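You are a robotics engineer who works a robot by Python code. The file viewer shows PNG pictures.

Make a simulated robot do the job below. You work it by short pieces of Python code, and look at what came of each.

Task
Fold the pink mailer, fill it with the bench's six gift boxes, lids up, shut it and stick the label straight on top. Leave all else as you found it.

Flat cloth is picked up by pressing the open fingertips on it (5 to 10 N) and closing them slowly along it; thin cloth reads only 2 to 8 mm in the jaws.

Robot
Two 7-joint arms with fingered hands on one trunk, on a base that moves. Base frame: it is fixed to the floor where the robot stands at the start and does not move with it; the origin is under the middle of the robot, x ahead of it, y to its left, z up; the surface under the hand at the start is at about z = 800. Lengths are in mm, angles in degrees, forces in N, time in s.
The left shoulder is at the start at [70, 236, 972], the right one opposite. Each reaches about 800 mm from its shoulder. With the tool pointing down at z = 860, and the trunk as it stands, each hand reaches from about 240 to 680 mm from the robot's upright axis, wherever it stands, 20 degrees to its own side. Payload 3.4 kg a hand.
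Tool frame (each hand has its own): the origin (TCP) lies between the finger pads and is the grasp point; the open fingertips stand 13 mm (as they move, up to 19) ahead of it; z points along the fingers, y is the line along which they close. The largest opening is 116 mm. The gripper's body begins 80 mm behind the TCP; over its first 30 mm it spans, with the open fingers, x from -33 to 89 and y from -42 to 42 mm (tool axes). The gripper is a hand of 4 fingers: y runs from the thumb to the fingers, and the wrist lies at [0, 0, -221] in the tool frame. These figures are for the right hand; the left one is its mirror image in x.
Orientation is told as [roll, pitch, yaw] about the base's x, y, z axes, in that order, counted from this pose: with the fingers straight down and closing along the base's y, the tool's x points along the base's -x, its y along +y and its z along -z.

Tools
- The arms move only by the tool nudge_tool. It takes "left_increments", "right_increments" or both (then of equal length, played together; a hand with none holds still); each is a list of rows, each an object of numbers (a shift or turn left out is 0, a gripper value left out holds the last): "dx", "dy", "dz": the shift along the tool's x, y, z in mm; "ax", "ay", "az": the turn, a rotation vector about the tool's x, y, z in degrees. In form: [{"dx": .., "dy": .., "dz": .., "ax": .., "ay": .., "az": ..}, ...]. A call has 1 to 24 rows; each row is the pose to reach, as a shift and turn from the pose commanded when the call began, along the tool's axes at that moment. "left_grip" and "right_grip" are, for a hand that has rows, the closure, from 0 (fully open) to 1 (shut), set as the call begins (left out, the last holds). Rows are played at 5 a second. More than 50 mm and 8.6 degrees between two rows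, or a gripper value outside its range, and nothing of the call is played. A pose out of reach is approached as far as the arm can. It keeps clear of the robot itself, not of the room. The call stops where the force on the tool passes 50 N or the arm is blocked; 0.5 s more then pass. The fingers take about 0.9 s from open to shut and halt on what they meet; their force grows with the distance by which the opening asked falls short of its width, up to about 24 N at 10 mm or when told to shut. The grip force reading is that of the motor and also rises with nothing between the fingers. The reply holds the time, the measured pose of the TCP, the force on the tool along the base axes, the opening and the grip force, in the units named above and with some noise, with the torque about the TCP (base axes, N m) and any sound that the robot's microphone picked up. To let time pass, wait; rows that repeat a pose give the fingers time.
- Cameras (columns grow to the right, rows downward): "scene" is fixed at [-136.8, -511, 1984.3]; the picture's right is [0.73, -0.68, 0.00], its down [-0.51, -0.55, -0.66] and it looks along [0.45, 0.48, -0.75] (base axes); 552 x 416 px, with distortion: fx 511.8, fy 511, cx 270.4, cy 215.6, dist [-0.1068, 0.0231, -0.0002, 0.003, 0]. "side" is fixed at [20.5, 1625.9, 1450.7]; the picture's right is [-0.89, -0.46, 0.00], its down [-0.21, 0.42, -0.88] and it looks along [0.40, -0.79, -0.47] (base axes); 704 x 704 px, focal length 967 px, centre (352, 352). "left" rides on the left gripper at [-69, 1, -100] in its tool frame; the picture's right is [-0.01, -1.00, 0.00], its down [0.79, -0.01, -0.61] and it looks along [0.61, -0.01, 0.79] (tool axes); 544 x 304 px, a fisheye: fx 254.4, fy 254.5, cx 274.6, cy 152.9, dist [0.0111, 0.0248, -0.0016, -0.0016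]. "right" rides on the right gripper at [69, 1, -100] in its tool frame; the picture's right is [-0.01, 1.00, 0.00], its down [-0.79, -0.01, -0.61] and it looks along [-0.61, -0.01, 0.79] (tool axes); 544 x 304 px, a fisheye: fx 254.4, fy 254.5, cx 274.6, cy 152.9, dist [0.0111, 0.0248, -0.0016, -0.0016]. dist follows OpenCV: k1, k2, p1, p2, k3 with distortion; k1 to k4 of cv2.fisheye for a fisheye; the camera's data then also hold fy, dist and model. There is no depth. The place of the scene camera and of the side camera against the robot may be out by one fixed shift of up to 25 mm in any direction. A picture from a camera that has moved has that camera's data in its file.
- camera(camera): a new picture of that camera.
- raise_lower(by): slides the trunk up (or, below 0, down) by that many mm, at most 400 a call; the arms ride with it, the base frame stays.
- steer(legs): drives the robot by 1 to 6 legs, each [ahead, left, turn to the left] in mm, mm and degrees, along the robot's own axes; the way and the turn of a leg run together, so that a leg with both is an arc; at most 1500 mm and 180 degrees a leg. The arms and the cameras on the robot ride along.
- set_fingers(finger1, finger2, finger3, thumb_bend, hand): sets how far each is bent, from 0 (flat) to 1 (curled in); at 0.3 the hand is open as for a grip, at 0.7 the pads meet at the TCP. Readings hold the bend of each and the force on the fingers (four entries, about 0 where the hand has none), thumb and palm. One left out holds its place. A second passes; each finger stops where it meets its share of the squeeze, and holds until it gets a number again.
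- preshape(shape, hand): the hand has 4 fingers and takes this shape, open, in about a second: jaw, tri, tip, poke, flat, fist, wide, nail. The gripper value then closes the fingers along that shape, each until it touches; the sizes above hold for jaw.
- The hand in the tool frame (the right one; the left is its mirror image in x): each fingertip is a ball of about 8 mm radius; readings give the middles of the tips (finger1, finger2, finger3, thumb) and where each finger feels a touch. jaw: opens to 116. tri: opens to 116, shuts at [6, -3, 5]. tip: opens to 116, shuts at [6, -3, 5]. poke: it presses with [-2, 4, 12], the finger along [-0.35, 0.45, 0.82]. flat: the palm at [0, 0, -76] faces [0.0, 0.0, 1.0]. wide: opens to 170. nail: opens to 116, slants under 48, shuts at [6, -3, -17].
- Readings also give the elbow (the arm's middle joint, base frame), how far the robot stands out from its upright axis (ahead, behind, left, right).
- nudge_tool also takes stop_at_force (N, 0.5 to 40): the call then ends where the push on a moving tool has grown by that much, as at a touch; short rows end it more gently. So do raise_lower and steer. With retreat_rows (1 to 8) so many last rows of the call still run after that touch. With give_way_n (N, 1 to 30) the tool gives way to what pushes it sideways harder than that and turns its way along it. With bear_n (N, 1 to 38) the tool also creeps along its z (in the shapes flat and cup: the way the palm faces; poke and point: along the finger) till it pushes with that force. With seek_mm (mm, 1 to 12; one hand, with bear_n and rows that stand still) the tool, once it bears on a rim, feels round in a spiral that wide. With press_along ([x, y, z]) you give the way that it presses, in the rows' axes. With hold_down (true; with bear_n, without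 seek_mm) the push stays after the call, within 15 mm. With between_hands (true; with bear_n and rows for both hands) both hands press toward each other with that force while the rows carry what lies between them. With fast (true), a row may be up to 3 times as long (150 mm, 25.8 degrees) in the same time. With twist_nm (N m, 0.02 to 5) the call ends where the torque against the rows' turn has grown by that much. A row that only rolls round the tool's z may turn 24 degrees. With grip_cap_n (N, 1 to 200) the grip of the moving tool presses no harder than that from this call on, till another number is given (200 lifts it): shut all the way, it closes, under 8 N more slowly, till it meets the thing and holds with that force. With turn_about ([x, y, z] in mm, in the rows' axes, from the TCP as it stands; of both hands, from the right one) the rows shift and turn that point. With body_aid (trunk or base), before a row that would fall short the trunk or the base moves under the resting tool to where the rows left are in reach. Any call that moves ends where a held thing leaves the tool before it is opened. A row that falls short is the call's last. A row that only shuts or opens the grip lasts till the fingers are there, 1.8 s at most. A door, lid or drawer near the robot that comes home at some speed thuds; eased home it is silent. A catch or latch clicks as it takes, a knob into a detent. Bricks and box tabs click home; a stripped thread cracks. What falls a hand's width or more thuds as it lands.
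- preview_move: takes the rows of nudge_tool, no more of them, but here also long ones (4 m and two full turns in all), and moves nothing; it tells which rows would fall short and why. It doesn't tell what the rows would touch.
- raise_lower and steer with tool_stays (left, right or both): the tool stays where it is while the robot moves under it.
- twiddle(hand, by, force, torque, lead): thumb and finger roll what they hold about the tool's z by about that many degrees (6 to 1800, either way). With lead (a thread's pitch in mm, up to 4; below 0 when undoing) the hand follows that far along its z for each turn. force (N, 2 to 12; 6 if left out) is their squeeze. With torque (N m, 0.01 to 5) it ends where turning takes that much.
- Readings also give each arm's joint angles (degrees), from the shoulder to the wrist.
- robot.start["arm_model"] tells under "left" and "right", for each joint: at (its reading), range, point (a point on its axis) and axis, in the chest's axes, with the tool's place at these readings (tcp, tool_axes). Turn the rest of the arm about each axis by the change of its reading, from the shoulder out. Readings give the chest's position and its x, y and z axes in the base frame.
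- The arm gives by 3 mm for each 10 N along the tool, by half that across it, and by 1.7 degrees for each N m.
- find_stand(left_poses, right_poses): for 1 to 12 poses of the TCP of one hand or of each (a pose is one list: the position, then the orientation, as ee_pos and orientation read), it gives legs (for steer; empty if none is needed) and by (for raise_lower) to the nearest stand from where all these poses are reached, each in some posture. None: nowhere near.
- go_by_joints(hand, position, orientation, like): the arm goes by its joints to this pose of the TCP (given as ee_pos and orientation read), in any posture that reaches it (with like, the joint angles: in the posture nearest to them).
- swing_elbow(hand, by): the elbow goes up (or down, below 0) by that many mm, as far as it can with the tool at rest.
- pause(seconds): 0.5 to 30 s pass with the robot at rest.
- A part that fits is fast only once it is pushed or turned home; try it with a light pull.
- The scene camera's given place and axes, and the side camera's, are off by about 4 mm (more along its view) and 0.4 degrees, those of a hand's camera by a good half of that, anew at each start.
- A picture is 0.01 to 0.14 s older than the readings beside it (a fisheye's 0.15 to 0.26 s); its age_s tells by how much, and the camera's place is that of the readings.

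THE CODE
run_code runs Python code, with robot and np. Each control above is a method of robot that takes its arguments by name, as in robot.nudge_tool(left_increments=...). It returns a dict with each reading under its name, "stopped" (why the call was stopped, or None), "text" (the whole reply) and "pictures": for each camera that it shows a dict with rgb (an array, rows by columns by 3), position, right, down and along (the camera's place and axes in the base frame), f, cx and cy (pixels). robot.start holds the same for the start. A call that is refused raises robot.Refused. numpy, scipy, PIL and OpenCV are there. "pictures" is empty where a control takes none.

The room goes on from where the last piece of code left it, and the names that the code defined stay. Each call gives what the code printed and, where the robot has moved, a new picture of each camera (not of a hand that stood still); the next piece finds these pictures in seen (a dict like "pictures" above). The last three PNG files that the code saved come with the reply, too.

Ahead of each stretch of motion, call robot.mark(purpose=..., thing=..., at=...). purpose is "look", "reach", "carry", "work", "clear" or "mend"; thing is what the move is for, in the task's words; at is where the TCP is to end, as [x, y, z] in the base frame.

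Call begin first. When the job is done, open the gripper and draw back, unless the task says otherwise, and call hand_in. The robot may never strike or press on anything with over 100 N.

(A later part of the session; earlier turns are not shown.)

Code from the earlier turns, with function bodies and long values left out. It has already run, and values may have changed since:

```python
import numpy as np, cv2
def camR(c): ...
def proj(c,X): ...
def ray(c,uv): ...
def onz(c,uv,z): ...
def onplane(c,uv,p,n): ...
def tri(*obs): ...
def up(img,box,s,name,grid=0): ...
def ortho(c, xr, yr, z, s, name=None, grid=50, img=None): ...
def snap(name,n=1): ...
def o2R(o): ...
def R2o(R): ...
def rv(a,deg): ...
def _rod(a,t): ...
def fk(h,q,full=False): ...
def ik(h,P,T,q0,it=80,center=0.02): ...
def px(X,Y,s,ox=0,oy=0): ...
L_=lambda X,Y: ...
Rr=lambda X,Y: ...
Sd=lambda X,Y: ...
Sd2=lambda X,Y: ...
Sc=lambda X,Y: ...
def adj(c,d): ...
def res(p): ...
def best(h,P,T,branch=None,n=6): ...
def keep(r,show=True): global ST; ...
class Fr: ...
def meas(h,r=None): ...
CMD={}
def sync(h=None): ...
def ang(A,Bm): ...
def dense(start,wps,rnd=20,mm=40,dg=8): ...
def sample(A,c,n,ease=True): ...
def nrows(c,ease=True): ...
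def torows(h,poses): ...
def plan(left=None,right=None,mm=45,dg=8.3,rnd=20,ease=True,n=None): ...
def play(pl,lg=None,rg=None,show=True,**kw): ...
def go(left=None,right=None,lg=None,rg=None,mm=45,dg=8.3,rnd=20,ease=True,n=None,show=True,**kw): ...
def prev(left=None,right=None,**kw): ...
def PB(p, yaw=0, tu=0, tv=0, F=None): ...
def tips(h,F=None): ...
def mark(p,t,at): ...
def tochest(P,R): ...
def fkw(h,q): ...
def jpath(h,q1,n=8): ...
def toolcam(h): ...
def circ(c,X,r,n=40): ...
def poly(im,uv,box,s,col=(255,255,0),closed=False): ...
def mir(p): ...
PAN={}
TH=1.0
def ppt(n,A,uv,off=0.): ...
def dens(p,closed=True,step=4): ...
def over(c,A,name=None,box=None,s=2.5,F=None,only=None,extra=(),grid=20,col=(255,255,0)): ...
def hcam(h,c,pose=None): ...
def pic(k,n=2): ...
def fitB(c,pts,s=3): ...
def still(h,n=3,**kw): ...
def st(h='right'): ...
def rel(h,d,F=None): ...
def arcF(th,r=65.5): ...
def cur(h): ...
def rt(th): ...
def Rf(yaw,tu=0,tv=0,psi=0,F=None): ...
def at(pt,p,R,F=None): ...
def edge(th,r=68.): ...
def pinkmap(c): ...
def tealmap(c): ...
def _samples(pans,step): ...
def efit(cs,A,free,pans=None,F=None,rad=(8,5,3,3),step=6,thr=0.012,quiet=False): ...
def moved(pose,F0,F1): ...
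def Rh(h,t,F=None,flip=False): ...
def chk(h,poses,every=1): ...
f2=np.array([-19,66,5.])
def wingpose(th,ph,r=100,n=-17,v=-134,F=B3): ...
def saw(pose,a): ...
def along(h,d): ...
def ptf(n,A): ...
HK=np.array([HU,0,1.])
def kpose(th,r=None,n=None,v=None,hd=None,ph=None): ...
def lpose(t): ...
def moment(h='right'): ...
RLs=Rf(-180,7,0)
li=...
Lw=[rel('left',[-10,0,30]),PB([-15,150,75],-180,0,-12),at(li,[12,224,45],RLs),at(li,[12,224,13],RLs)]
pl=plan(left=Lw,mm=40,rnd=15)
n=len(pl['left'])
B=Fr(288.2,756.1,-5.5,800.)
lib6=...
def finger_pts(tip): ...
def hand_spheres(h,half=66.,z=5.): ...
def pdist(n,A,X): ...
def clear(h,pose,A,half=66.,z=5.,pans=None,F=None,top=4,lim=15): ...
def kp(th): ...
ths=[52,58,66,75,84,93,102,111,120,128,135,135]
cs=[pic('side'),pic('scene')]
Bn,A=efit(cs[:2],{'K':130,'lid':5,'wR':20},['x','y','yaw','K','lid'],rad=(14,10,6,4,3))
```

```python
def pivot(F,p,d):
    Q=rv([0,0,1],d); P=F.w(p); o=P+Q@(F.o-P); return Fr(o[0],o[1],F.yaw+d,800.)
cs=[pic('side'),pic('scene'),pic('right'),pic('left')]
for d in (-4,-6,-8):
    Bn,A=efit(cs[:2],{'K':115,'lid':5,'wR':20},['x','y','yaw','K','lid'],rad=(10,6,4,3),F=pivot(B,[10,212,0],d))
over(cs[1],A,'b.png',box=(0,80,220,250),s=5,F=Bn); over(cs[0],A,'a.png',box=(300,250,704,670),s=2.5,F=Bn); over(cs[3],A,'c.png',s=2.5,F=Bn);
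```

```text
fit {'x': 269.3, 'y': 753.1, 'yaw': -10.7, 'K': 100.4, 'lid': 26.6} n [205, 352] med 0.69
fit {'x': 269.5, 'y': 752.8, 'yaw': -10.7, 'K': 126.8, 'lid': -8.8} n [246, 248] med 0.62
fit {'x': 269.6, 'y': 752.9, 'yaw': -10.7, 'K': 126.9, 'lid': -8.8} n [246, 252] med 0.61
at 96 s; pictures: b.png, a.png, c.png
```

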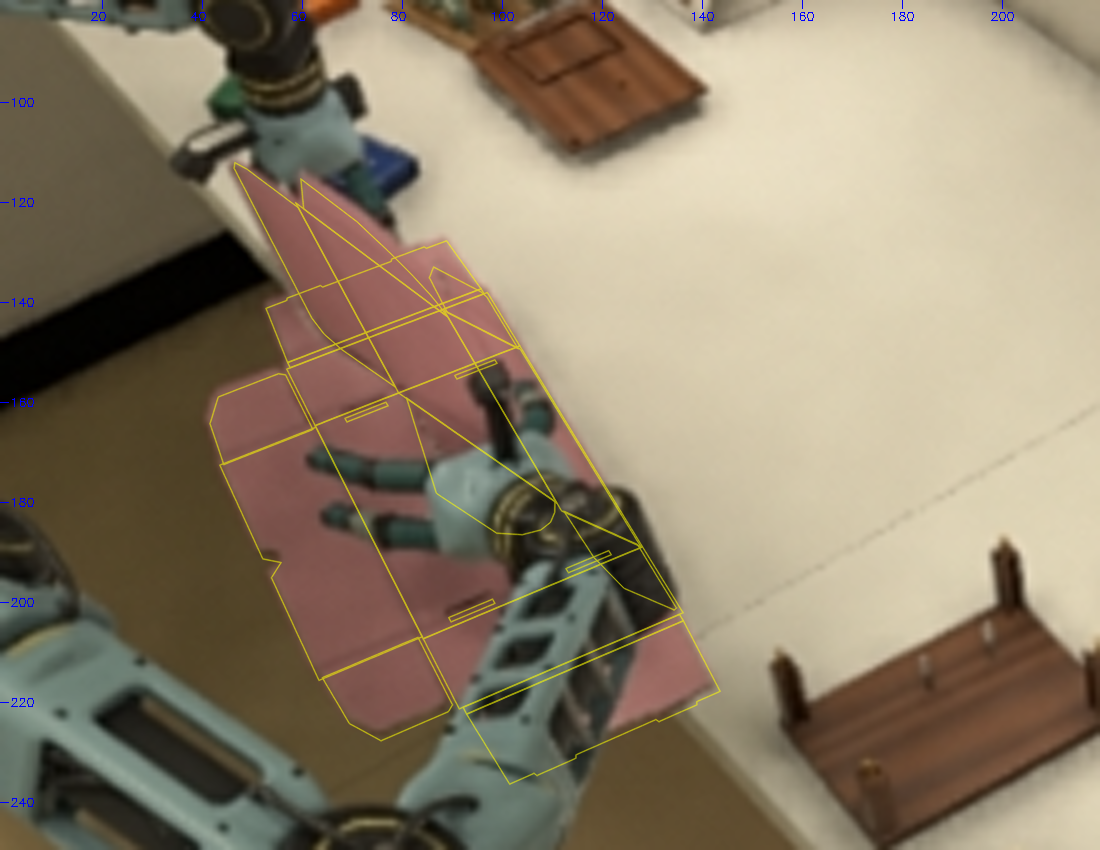

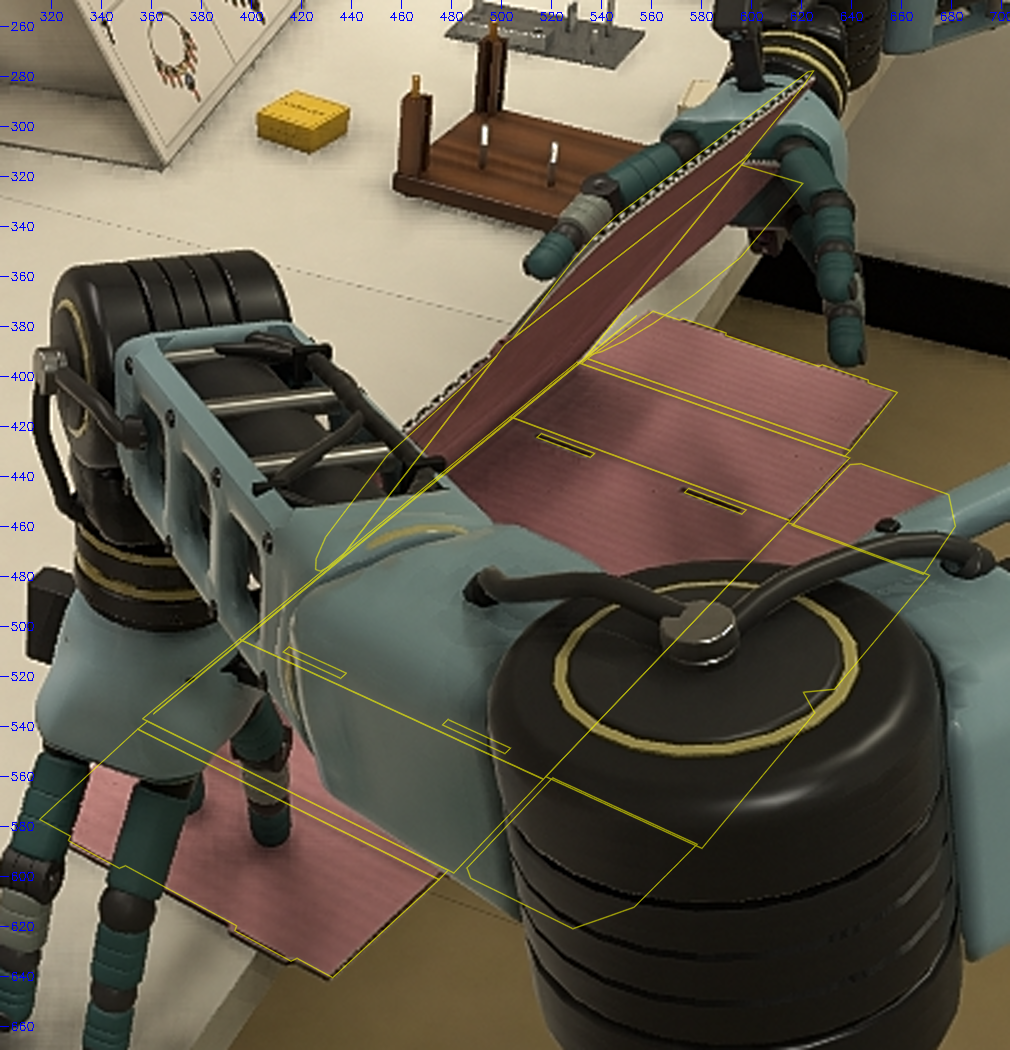

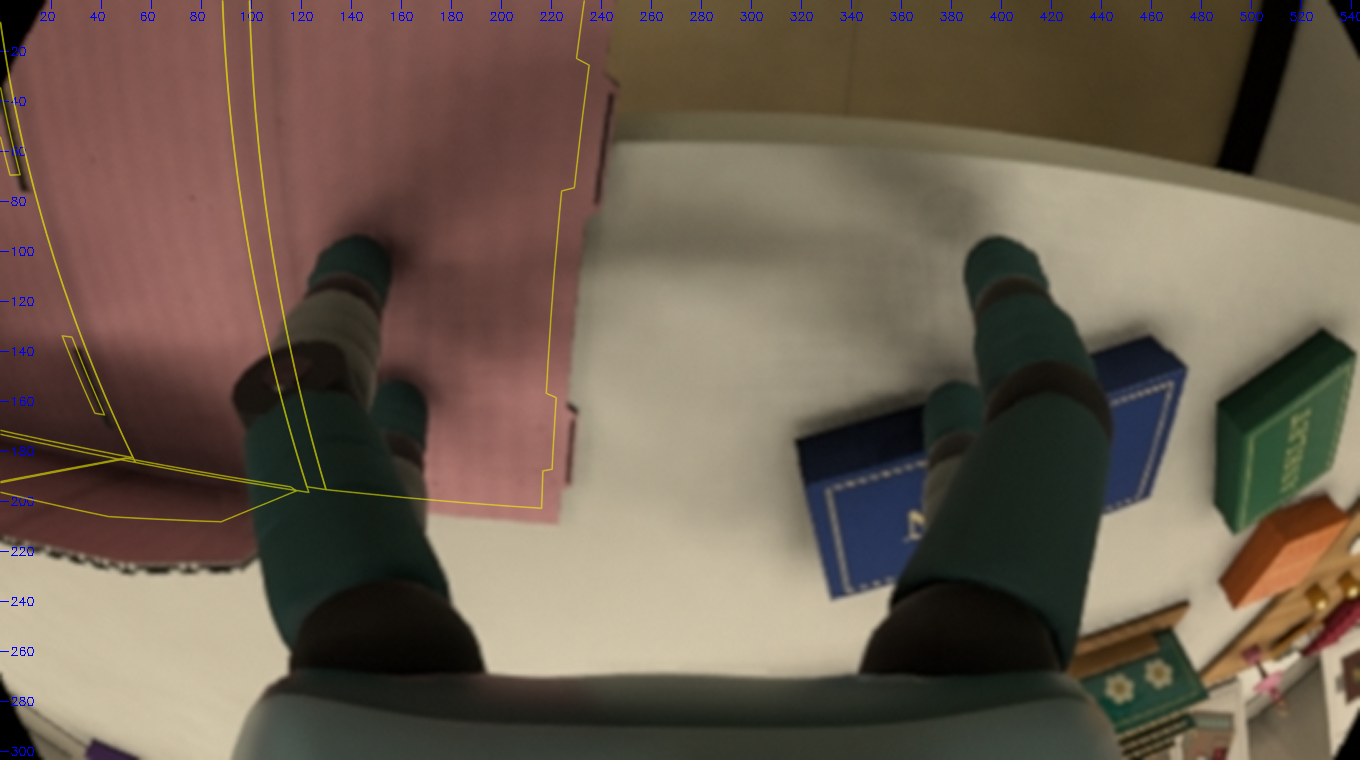

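```python
B=Fr(269.5,752.9,-10.7,800.)
X=B.l(CMD['right'][0]+CMD['right'][1]@f2)-HK; print(X,tips('right'))
rr=np.hypot(X[0],X[2]); th0=np.degrees(np.arctan2(X[2],X[0])+np.arcsin(10/rr)); r0=np.sqrt(rr**2-100); v0=X[1]; print(th0,r0)
def kp(th):
    ph=np.interp(th,[55,118,168],[41,74,99]); hd=np.interp(th,[55,90,168],[99,105,108]); tl=np.interp(th,[55,90,168],[84,92,94])
    r=np.interp(th,[th0,168],[r0,r0+4])
    return at(f2,HK+rv([0,1,0],-th)@np.array([r,v0,-10.]),B.R@rv([0,1,0],-ph)@B.R.T@Rh(hd,tl))
for t in (120,140,155,166):
    A={'K':t-2.5,'lid':3,'wR':15}; print(t,clear('right',kp(t),A),clear('left',meas('left'),A,pans=['ekL','wL','lid','K']))
print(ang(CMD['right'][1],kp(th0)[1]))
prev(right=[kp(t) for t in np.linspace(th0+4,166,7)],rnd=0)
```

```text
[-39.15504222 -82.1571379   79.19595949] [[ 39.  -68.3 117.8]
 [ 35.8 -80.7  82.2]
 [-93.6 -99.5 105.3]
 [-88.1 -87.2 141.3]]
122.80738842892403 87.778797732207
120 [(-4.9, 'wR', 'th_13'), (-1.8, 'lid', 'f2_0'), (11.1, 'K', 'f2_0')] [(-0.4, 'bench', 'f1_0')]
140 [(-3.2, 'wR', 'f3_13'), (-1.8, 'lid', 'f2_0'), (12.5, 'K', 'f2_0')] [(-0.4, 'bench', 'f1_0')]
155 [(-8.9, 'wR', 'f3_12'), (-1.8, 'lid', 'f2_0'), (1.0, 'T', 'th_4'), (13.8, 'K', 'f2_0')] [(-0.4, 'bench', 'f1_0')]
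166 [(-8.8, 'T', 'th_2'), (-2.5, 'wR', 'f3_11'), (-1.8, 'lid', 'f2_0'), (7.3, 'F', 'f3_0')] [(-0.4, 'bench', 'f1_0')]
6.537319775455371
5 rows; every row is in reach
right fingertips at the last pose, as now bent (base frame): [[239.0, 687.0, 869.0], [243.0, 674.0, 833.0], [112.0, 691.0, 817.0], [109.0, 703.0, 853.0]]
at 96 s; pictures: scene, side
```

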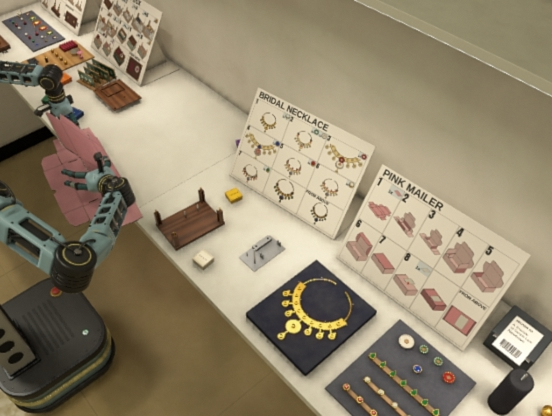

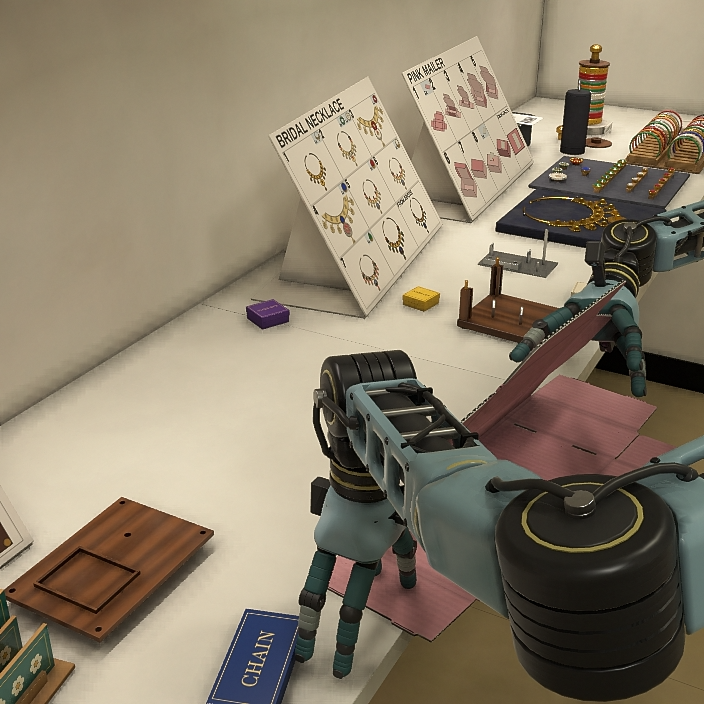

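```python
def kp(th):
    ph=np.interp(th,[55,123,165],[41,77,104]); hd=np.interp(th,[55,90,168],[99,104,106]); tl=np.interp(th,[55,90,168],[84,92,92])
    r=np.interp(th,[th0,165],[r0,r0+4]); v=np.interp(th,[th0,145],[v0,-103]) if fwd else -103
    return at(f2,HK+rv([0,1,0],-th)@np.array([r,v,-10.]),B.R@rv([0,1,0],-ph)@B.R.T@Rh(hd,tl))
fwd=True
for t in (135,145,155,164):
    A={'K':t-2.5,'lid':3,'wR':15}; print(t,clear('right',kp(t),A))
ths=[126,131,137,143,149,155,160,163,164,164]
rr_=robot.preview_move(right_increments=torows('right',[kp(t) for t in ths])); print(rr_['text'][:200])
if rr_['text'].startswith('every'):
    r=play({'right':[kp(t) for t in ths]},show=False); st('left'); st('right'); print(moment(),r['right_joint angles'])
    cs=[pic('side'),pic('scene')]
    Bn,A=efit(cs[:2],{'K':159,'lid':3,'wR':15},['x','y','yaw','K','lid'],rad=(12,8,6,4,3))
    over(cs[1],A,'b.png',box=(0,80,220,250),s=5,F=Bn); over(cs[0],A,'a.png',box=(300,250,704,670),s=2.5,F=Bn)
```

```text
135 [(-1.8, 'lid', 'f2_0'), (0.7, 'wR', 'f2_2'), (12.2, 'K', 'f2_0')]
145 [(-1.8, 'lid', 'f2_0'), (-1.4, 'wR', 'f2_0'), (13.1, 'K', 'f2_0')]
155 [(-1.8, 'lid', 'f2_0'), (-1.4, 'wR', 'f2_0'), (14.0, 'K', 'f2_0')]
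164 [(-3.4, 'F', 'f3_0'), (-1.8, 'lid', 'f2_0'), (-1.7, 'efR', 'f3_1'), (-1.4, 'wR', 'f2_0')]
right hand would fall short: row 7, 8, 9, 10 (row 7: joint 7 at its end (1 is at the shoulder); short by 7.0 mm and 2.0 degrees; another posture of the arm reaches the last pose; with body_aid the rob
at 96 s; pictures: scene, side
```

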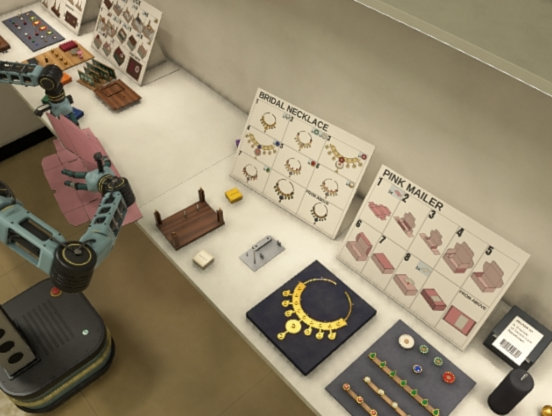

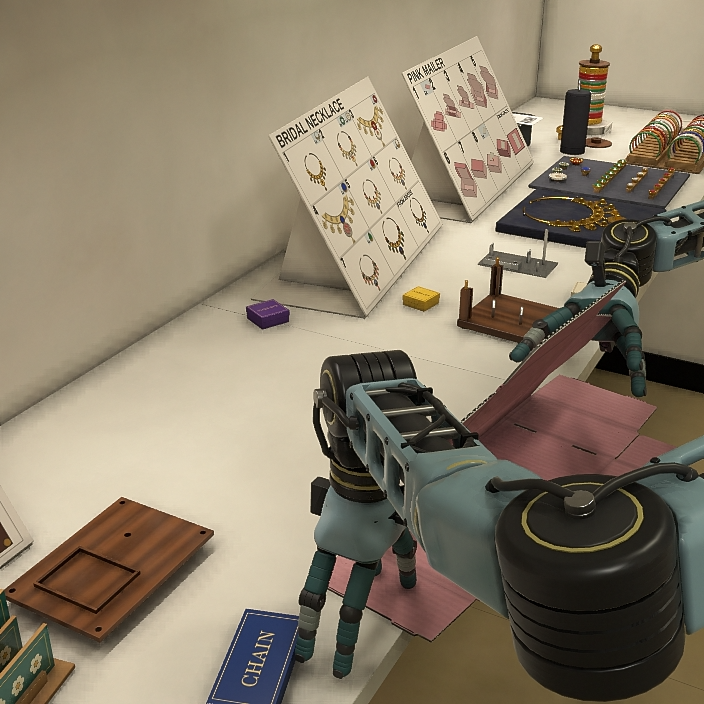

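```python
def kp(th):
    ph=np.interp(th,[55,123,165],[41,75,95]); hd=np.interp(th,[55,90,168],[99,104,106]); tl=np.interp(th,[55,90,168],[84,92,97])
    r=np.interp(th,[th0,165],[r0,r0+4]); v=np.interp(th,[th0,145],[v0,-103]) if fwd else -103
    return at(f2,HK+rv([0,1,0],-th)@np.array([r,v,-10.]),B.R@rv([0,1,0],-ph)@B.R.T@Rh(hd,tl))
for t in (135,145,155,164):
    A={'K':t-2.5,'lid':3,'wR':15}; print(t,clear('right',kp(t),A))
rr_=robot.preview_move(right_increments=torows('right',[kp(t) for t in ths])); print(rr_['text'][:200])
if rr_['text'].startswith('every'):
    r=play({'right':[kp(t) for t in ths]},show=False); st('left'); st('right'); print(moment(),r['right_joint angles'])
    cs=[pic('side'),pic('scene')]
    Bn,A=efit(cs[:2],{'K':159,'lid':3,'wR':15},['x','y','yaw','K','lid'],rad=(12,8,6,4,3))
    over(cs[1],A,'b.png',box=(0,80,220,250),s=5,F=Bn); over(cs[0],A,'a.png',box=(300,250,704,670),s=2.5,F=Bn)
```

```text
135 [(-1.8, 'lid', 'f2_0'), (1.2, 'wR', 'f2_1'), (12.2, 'K', 'f2_0')]
145 [(-1.8, 'lid', 'f2_0'), (-1.4, 'wR', 'f2_0'), (13.1, 'K', 'f2_0')]
155 [(-1.8, 'lid', 'f2_0'), (-1.4, 'wR', 'f2_0'), (3.7, 'T', 'th_0'), (14.0, 'K', 'f2_0')]
164 [(-1.8, 'lid', 'f2_0'), (-1.5, 'T', 'th_0'), (-1.4, 'wR', 'f2_0'), (14.8, 'K', 'f2_0')]
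every row is in reach
right fingertips at the last pose, as now bent (base frame): [[238.0, 665.0, 872.0], [240.0, 653.0, 836.0], [107.0, 664.0, 830.0], [106.0, 675.0, 866.0]]
   left tcp [ -3.  280.5  18.3] cmd [ -2.2 284.1  11.7] F [ 1.   1.4 29.4] ff [23.6, 6.7, 0.0, 0.0, 0.0, 0.1] 
   tips [[-10.4, 212.3, 9.9], [26.9, 219.4, 10.0], [4.2, 348.7, 17.3], [-32.8, 342.5, 16.5]]
   right tcp [ -79.9 -111.4   56.1] cmd [ -77.3 -110.    52.4] F [ 3.6  0.9 13.8] ff [0.0, 17.4, 0.1, 0.1, 0.1, 0.0] 
   tips [[-18.0, -94.0, 79.2], [-10.3, -105.2, 43.1], [-143.2, -120.2, 30.7], [-147.2, -109.4, 67.4]]
(array([-1.446,  1.216,  0.284]), array([ 3.6,  0.9, 13.8])) [-23.0, 46.4, -5.1, 125.7, -70.2, 58.8, -174.8]
fit {'x': 269.7, 'y': 757.3, 'yaw': -11.0, 'K': 136.1, 'lid': 34.1} n [106, 247] med 1.03
at 99 s; pictures: scene, right, side, b.png, a.png
```

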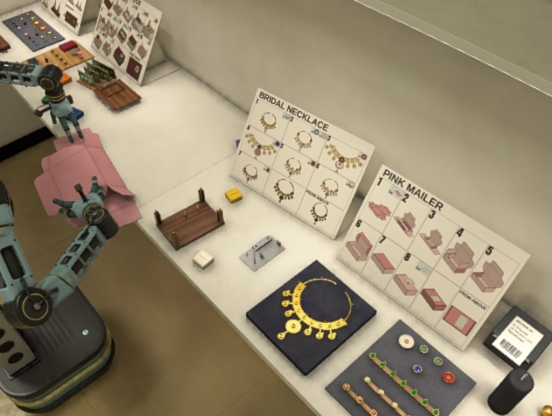

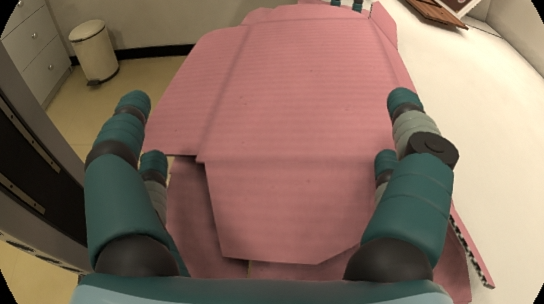

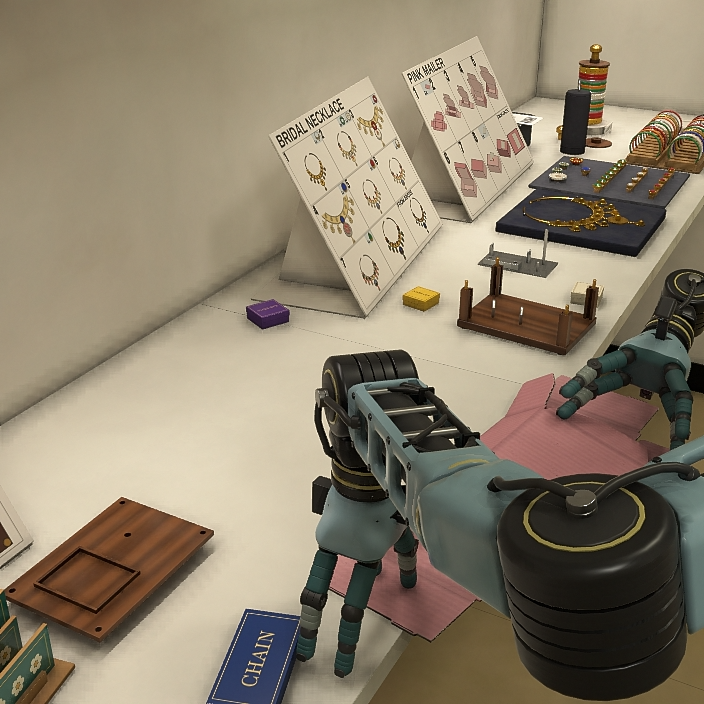

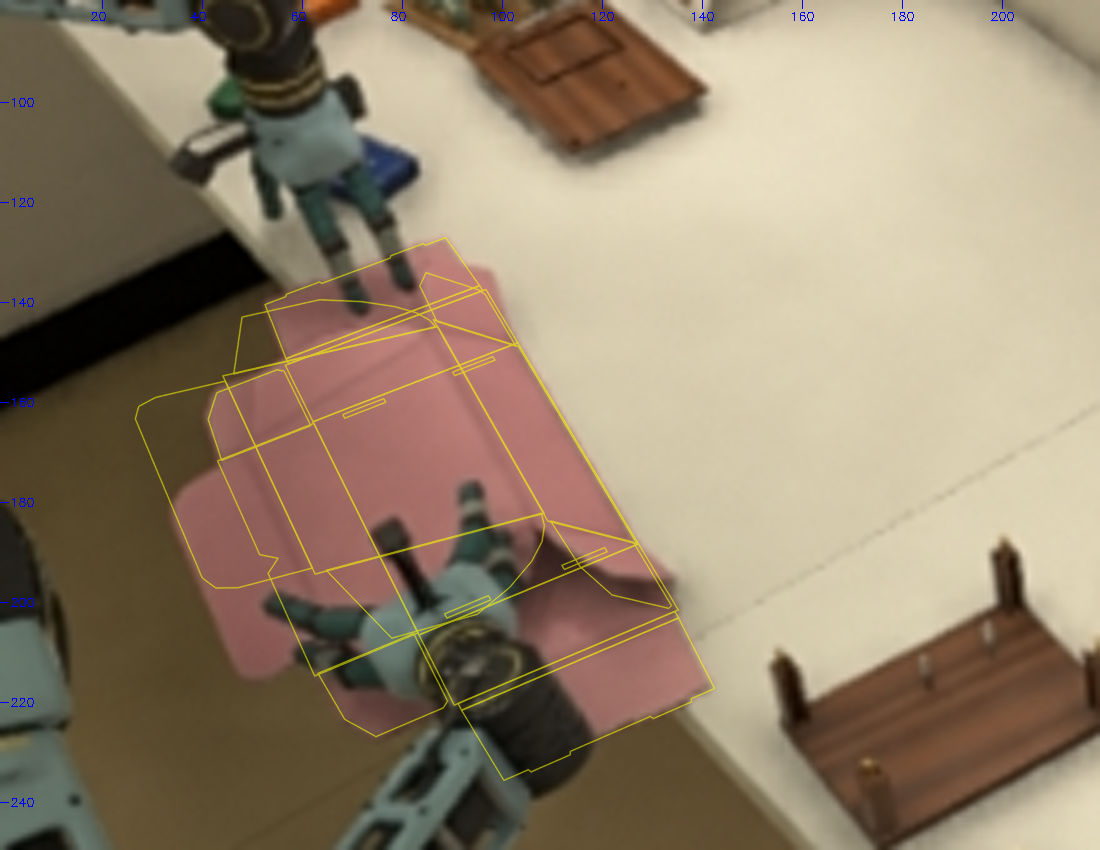

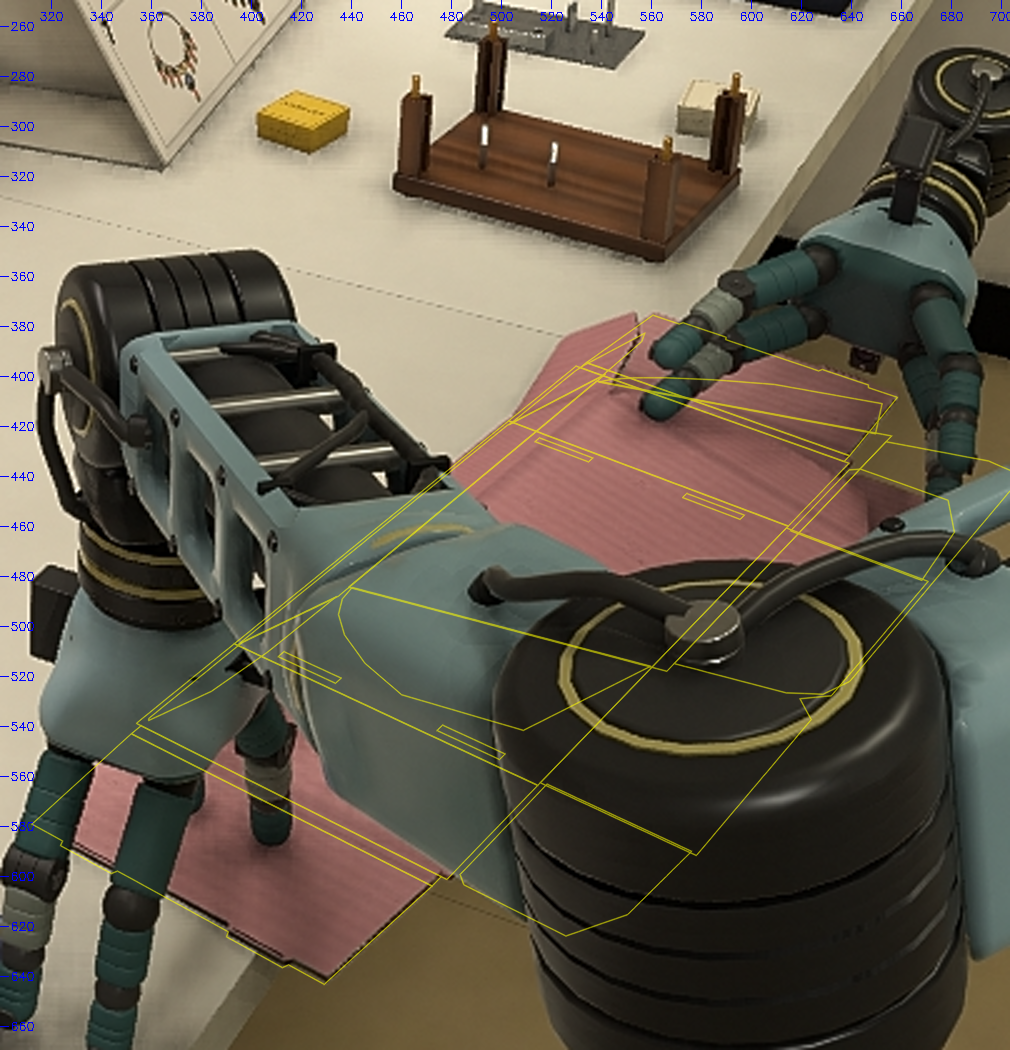

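```python
Bn,A=efit(cs[:2]+[pic('right')],{'K':138,'lid':55,'wR':0,'ekR':-20,'ekL':-20},['x','y','yaw','K','lid','wR','ekR','ekL','T'],rad=(12,8,6,4,3))
over(cs[1],A,'c.png',box=(0,80,220,250),s=5,F=Bn); over(pic('left'),A,'d.png',s=2,F=Bn)
fwd=False
def kb(th):
    ph=np.interp(th,[55,123,165],[45,72,95]); hd=np.interp(th,[55,90,168],[99,104,106]); tl=np.interp(th,[55,90,168],[90,97,97])
    return at(f2,HK+rv([0,1,0],-th)@np.array([92,-101,-10.]),B.R@rv([0,1,0],-ph)@B.R.T@Rh(hd,tl))
mark('clear','back wall of the pink mailer',kb(80)[0])
r=play({'right':[kb(t) for t in (161,155,147,138,128,118,108,99,92,87,85,85)]},show=False); st('left'); st('right')
cs=[pic('side'),pic('scene')]
Bn,A=efit(cs[:2],{'K':76,'lid':25,'wR':10},['x','y','yaw','K','lid','wR'],rad=(14,10,6,4,3))
over(cs[0],A,'a.png',box=(300,170,704,670),s=2,F=Bn);
```

```text
fit {'x': 269.9, 'y': 758.0, 'yaw': -10.9, 'K': 131.3, 'lid': 60.0, 'wR': 19.4, 'ekR': -11.7, 'ekL': -21.2, 'T': -1.7} n [106, 218, 103] med 0.78
   left tcp [ -3.  280.9  18.2] cmd [ -2.2 284.1  11.7] F [-0.3  2.3 31.4] ff [19.2, 12.2, 0.0, 0.1, 0.0, 0.0] 
   tips [[-10.3, 212.7, 10.0], [26.9, 219.8, 10.2], [4.2, 349.1, 17.0], [-32.8, 342.9, 16.1]]
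   right tcp [  47.5 -106.7  145.1] cmd [  49.5 -108.2  145.1] F [ 0.4 -0.  -0.2] ff [0.0, 0.1, 0.0, 0.0, 0.1, 0.0] 
   tips [[110.4, -90.7, 123.6], [90.6, -99.3, 91.8], [-17.5, -114.1, 165.9], [3.1, -104.6, 196.9]]
fit {'x': 265.8, 'y': 754.0, 'yaw': -10.1, 'K': 83.5, 'lid': 19.8, 'wR': 29.4} n [168, 364] med 0.91
at 104 s; pictures: scene, right, side, c.png, d.png, a.png
```

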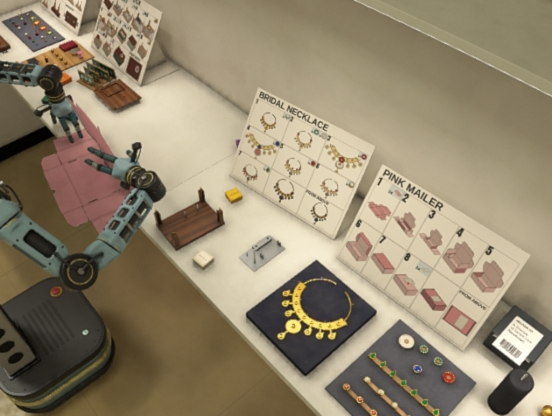

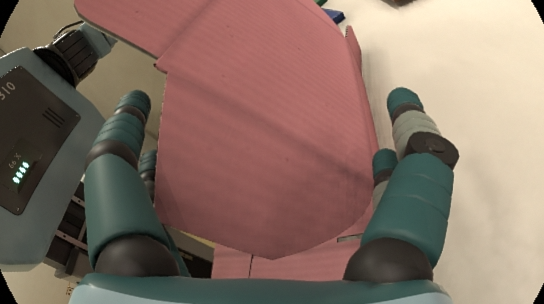

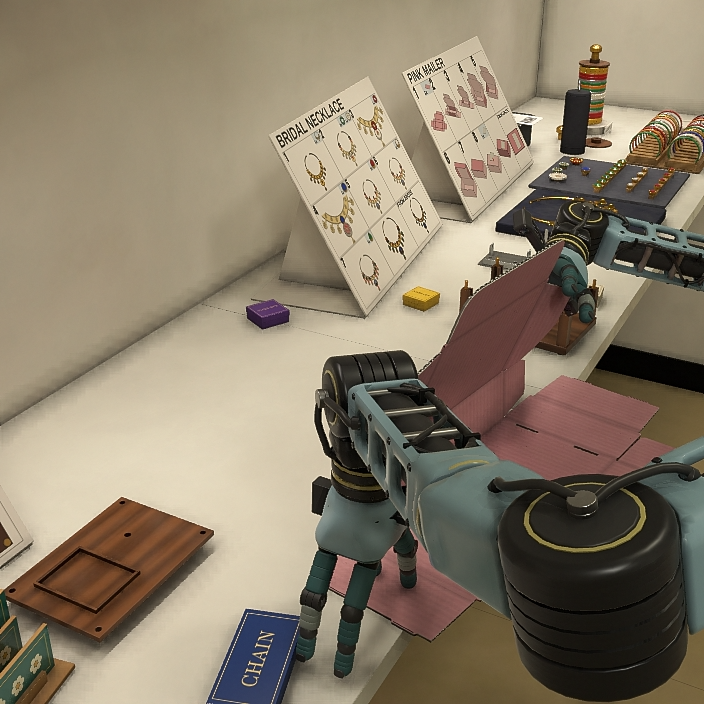

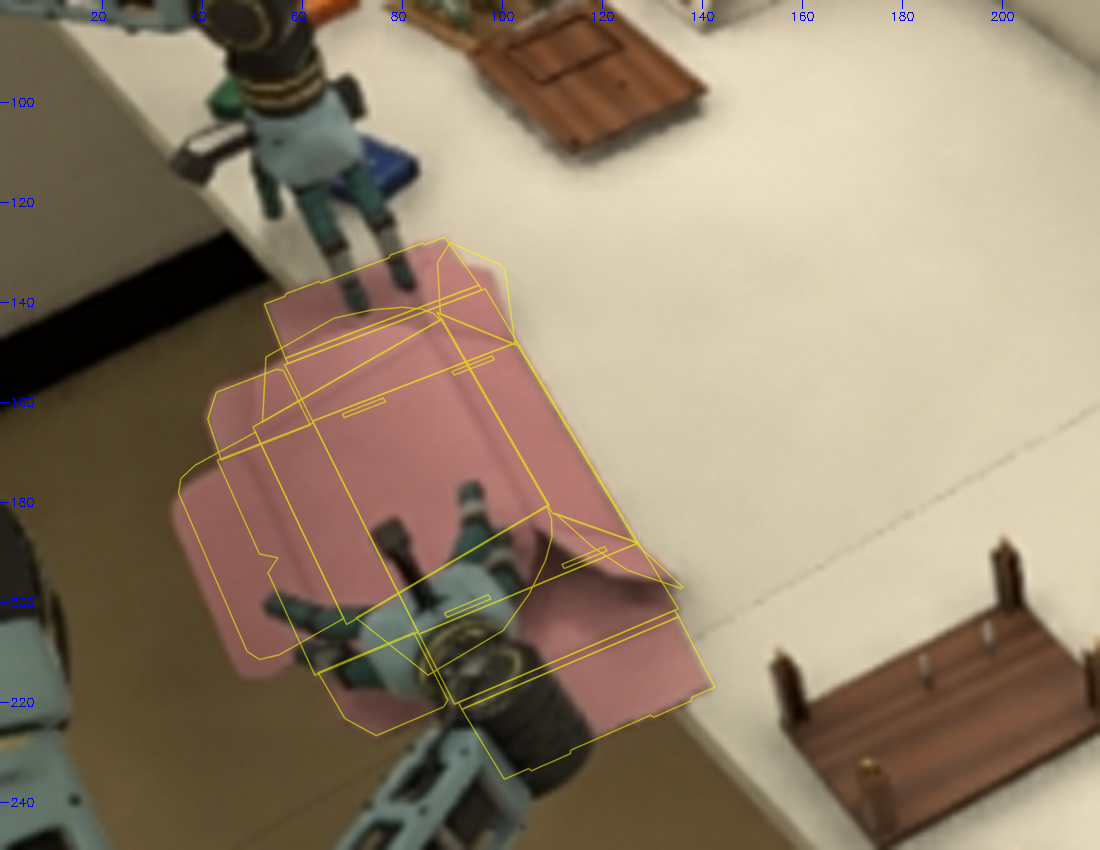

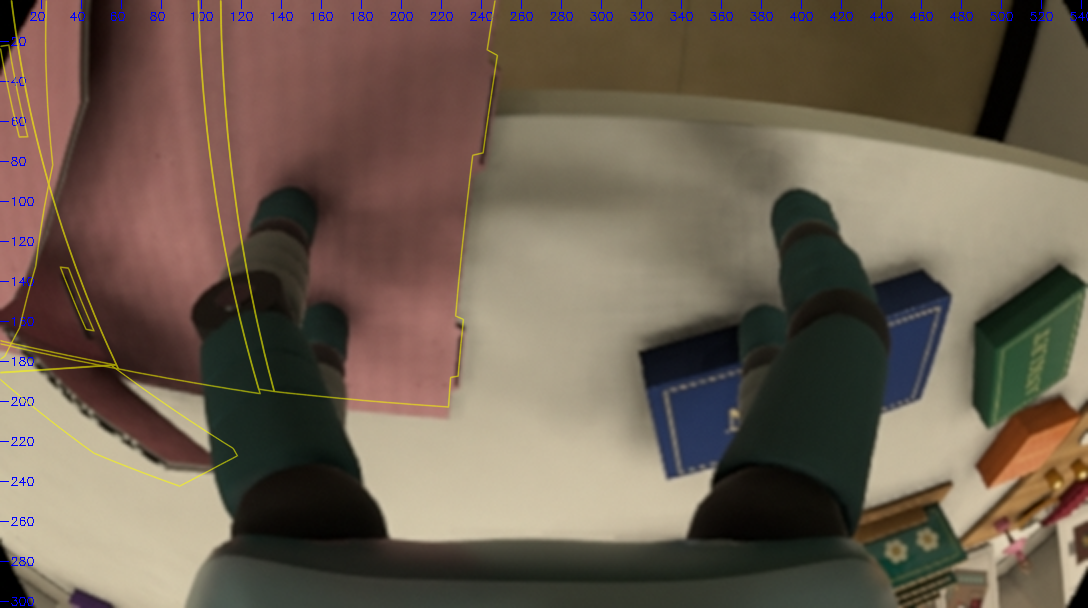

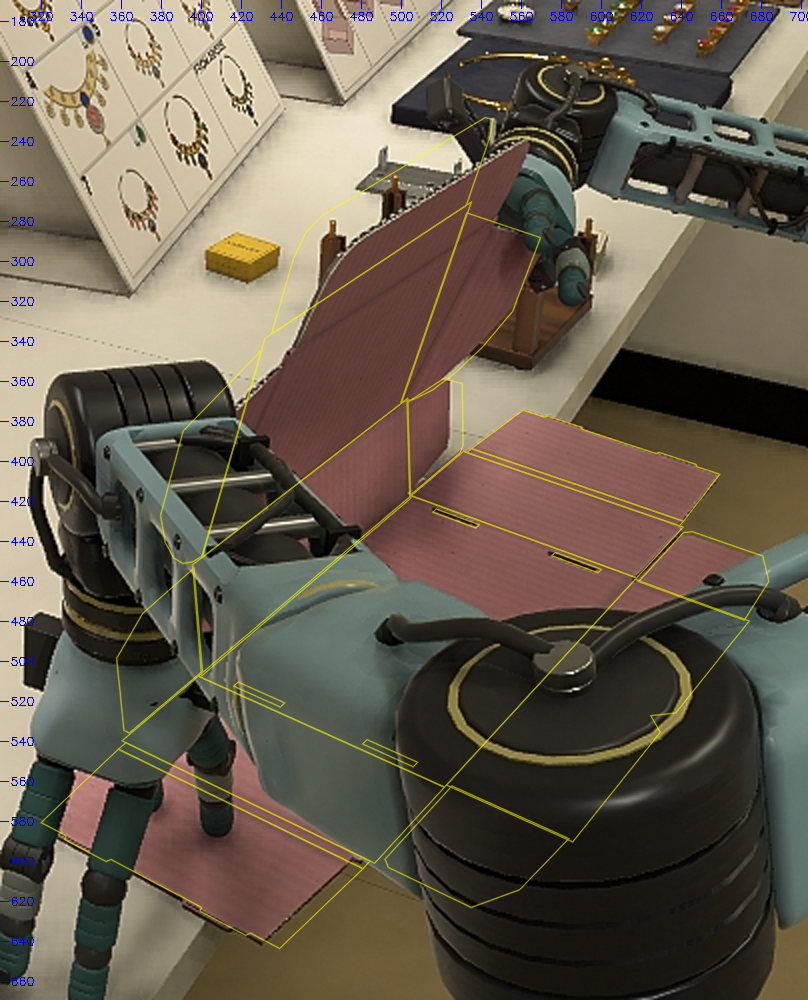

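```python
B=Fr(270.5,757,-10.8,800.)
cs=[pic('side'),pic('scene'),pic('right'),pic('left')]
flat=['base','F','efL','efR','oL','oR','iL','iR']
B,_=efit(cs[:2],{},['x','y','yaw'],pans=flat)
_,A=efit(cs[:3],{'K':83,'lid':28,'wR':10,'ekR':-8,'ekL':-8},['K','lid','wR','ekR'],pans=['K','lid','T','wR','wL','ekR'],rad=(12,8,5,3))
over(cs[0],A,'a.png',box=(300,170,704,670),s=2); over(cs[2],A,'b.png',s=2); over(cs[3],A,'c.png',s=2);
```

```text
fit {'x': 268.3, 'y': 753.9, 'yaw': -11.0} n [105, 119] med 1.0
fit {'K': 77.7, 'lid': 34.1, 'wR': 28.1, 'ekR': -9.2} n [67, 157, 80] med 1.02
at 104 s; pictures: a.png, b.png, c.png
```

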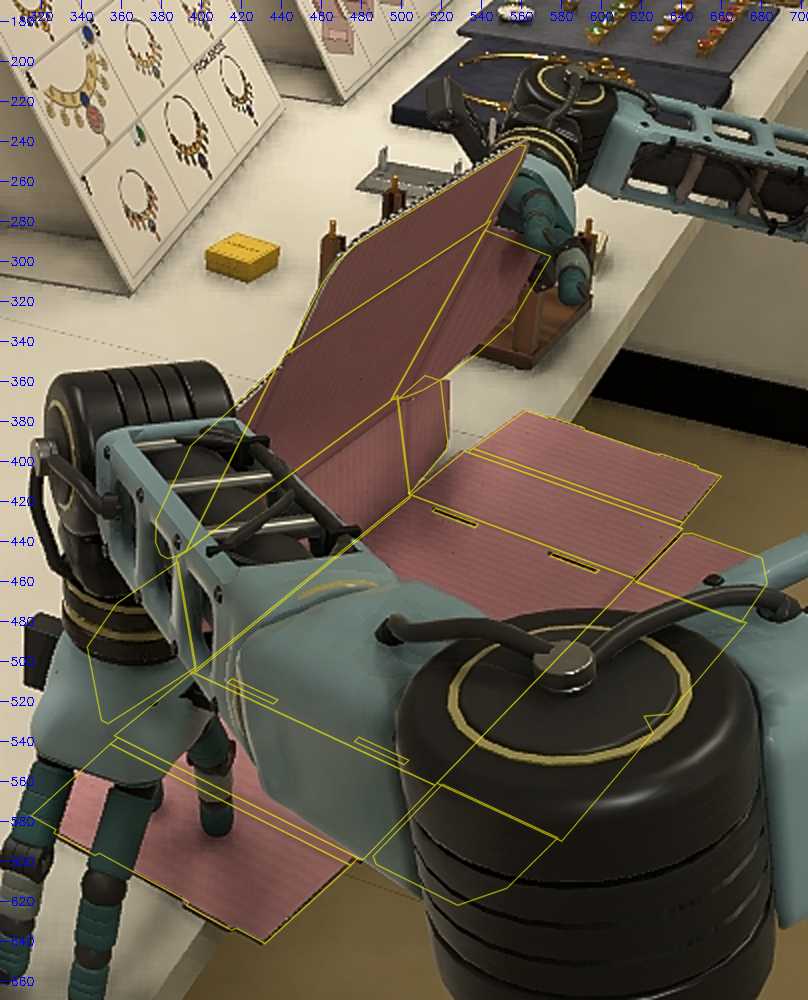

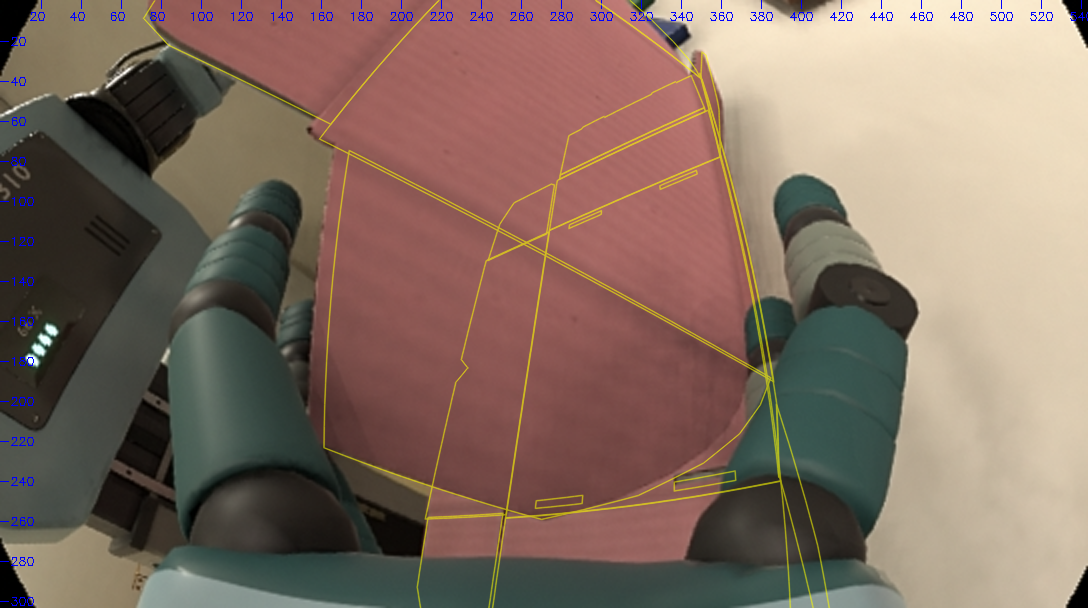

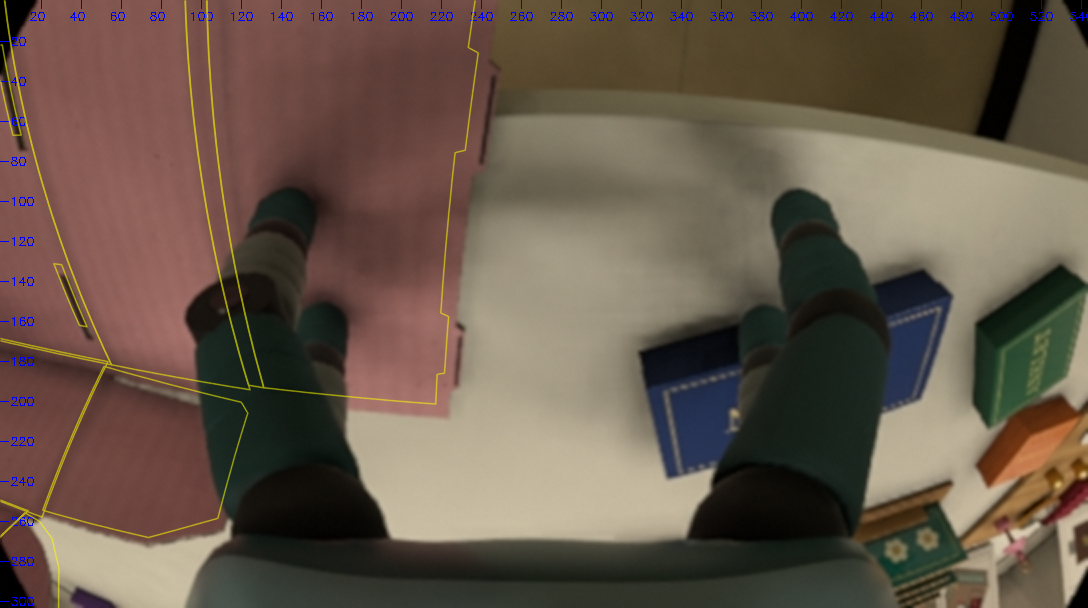

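```python
B=Fr(269.5,755.5,-10.9,800.); B5=Fr(309,746,-1.0,800.)
Lt=moved(CMD['left'],B,B5); Rt=moved(CMD['right'],B,B5)
prev(left=[Lt],right=[Rt],mm=8)
mark('mend','pink mailer, back onto the bench',Lt[0])
r=go(left=[Lt],right=[Rt],mm=8,show=False); B=B5; st('left'); st('right')
cs=[pic('side'),pic('scene'),pic('right'),pic('left')]
B,_=efit(cs[:2],{},['x','y','yaw'],pans=flat,rad=(14,10,6,4,3))
_,A=efit(cs[:3],{'K':82,'lid':30,'wR':25,'ekR':-8,'ekL':-8},['K','lid','wR','ekR'],pans=['K','lid','T','wR','wL','ekR'],rad=(8,5,3))
over(cs[0],A,'a.png',box=(300,170,704,670),s=2); over(cs[2],A,'b.png',s=2);
```

```text
9 rows; every row is in reach
left fingertips at the last pose, as now bent (base frame): [[301.0, 961.0, 790.0], [338.0, 967.0, 790.0], [318.0, 1096.0, 806.0], [281.0, 1090.0, 806.0]]
right fingertips at the last pose, as now bent (base frame): [[420.0, 650.0, 923.0], [400.0, 642.0, 892.0], [291.0, 630.0, 966.0], [311.0, 638.0, 997.0]]
   left tcp [ -6.1 281.5  17. ] cmd [ -2.7 281.6  11.7] F [-3.7 11.5 35.2] ff [32.6, 2.4, 0.0, 0.0, 0.0, 0.0] 
   tips [[-14.5, 215.9, 8.3], [23.0, 219.3, 9.6], [2.0, 349.6, 15.5], [-35.0, 343.9, 14.9]]
   right tcp [  50.2 -109.   146.5] cmd [  50.4 -110.6  145.1] F [ 0.  -0.2  0.8] ff [0.1, 0.0, 0.1, 0.0, 0.2, 0.0] 
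   tips [[113.0, -92.7, 125.1], [93.3, -101.3, 93.3], [-14.8, -116.8, 167.2], [4.2, -106.7, 198.9]]
fit {'x': 308.5, 'y': 767.3, 'yaw': -0.2} n [30, 54] med 1.28
fit {'K': 80.0, 'lid': 30.6, 'wR': -7.1, 'ekR': 29.5} n [6, 74, 39] med 1.25
at 107 s; pictures: scene, right, left, side, a.png, b.png
```

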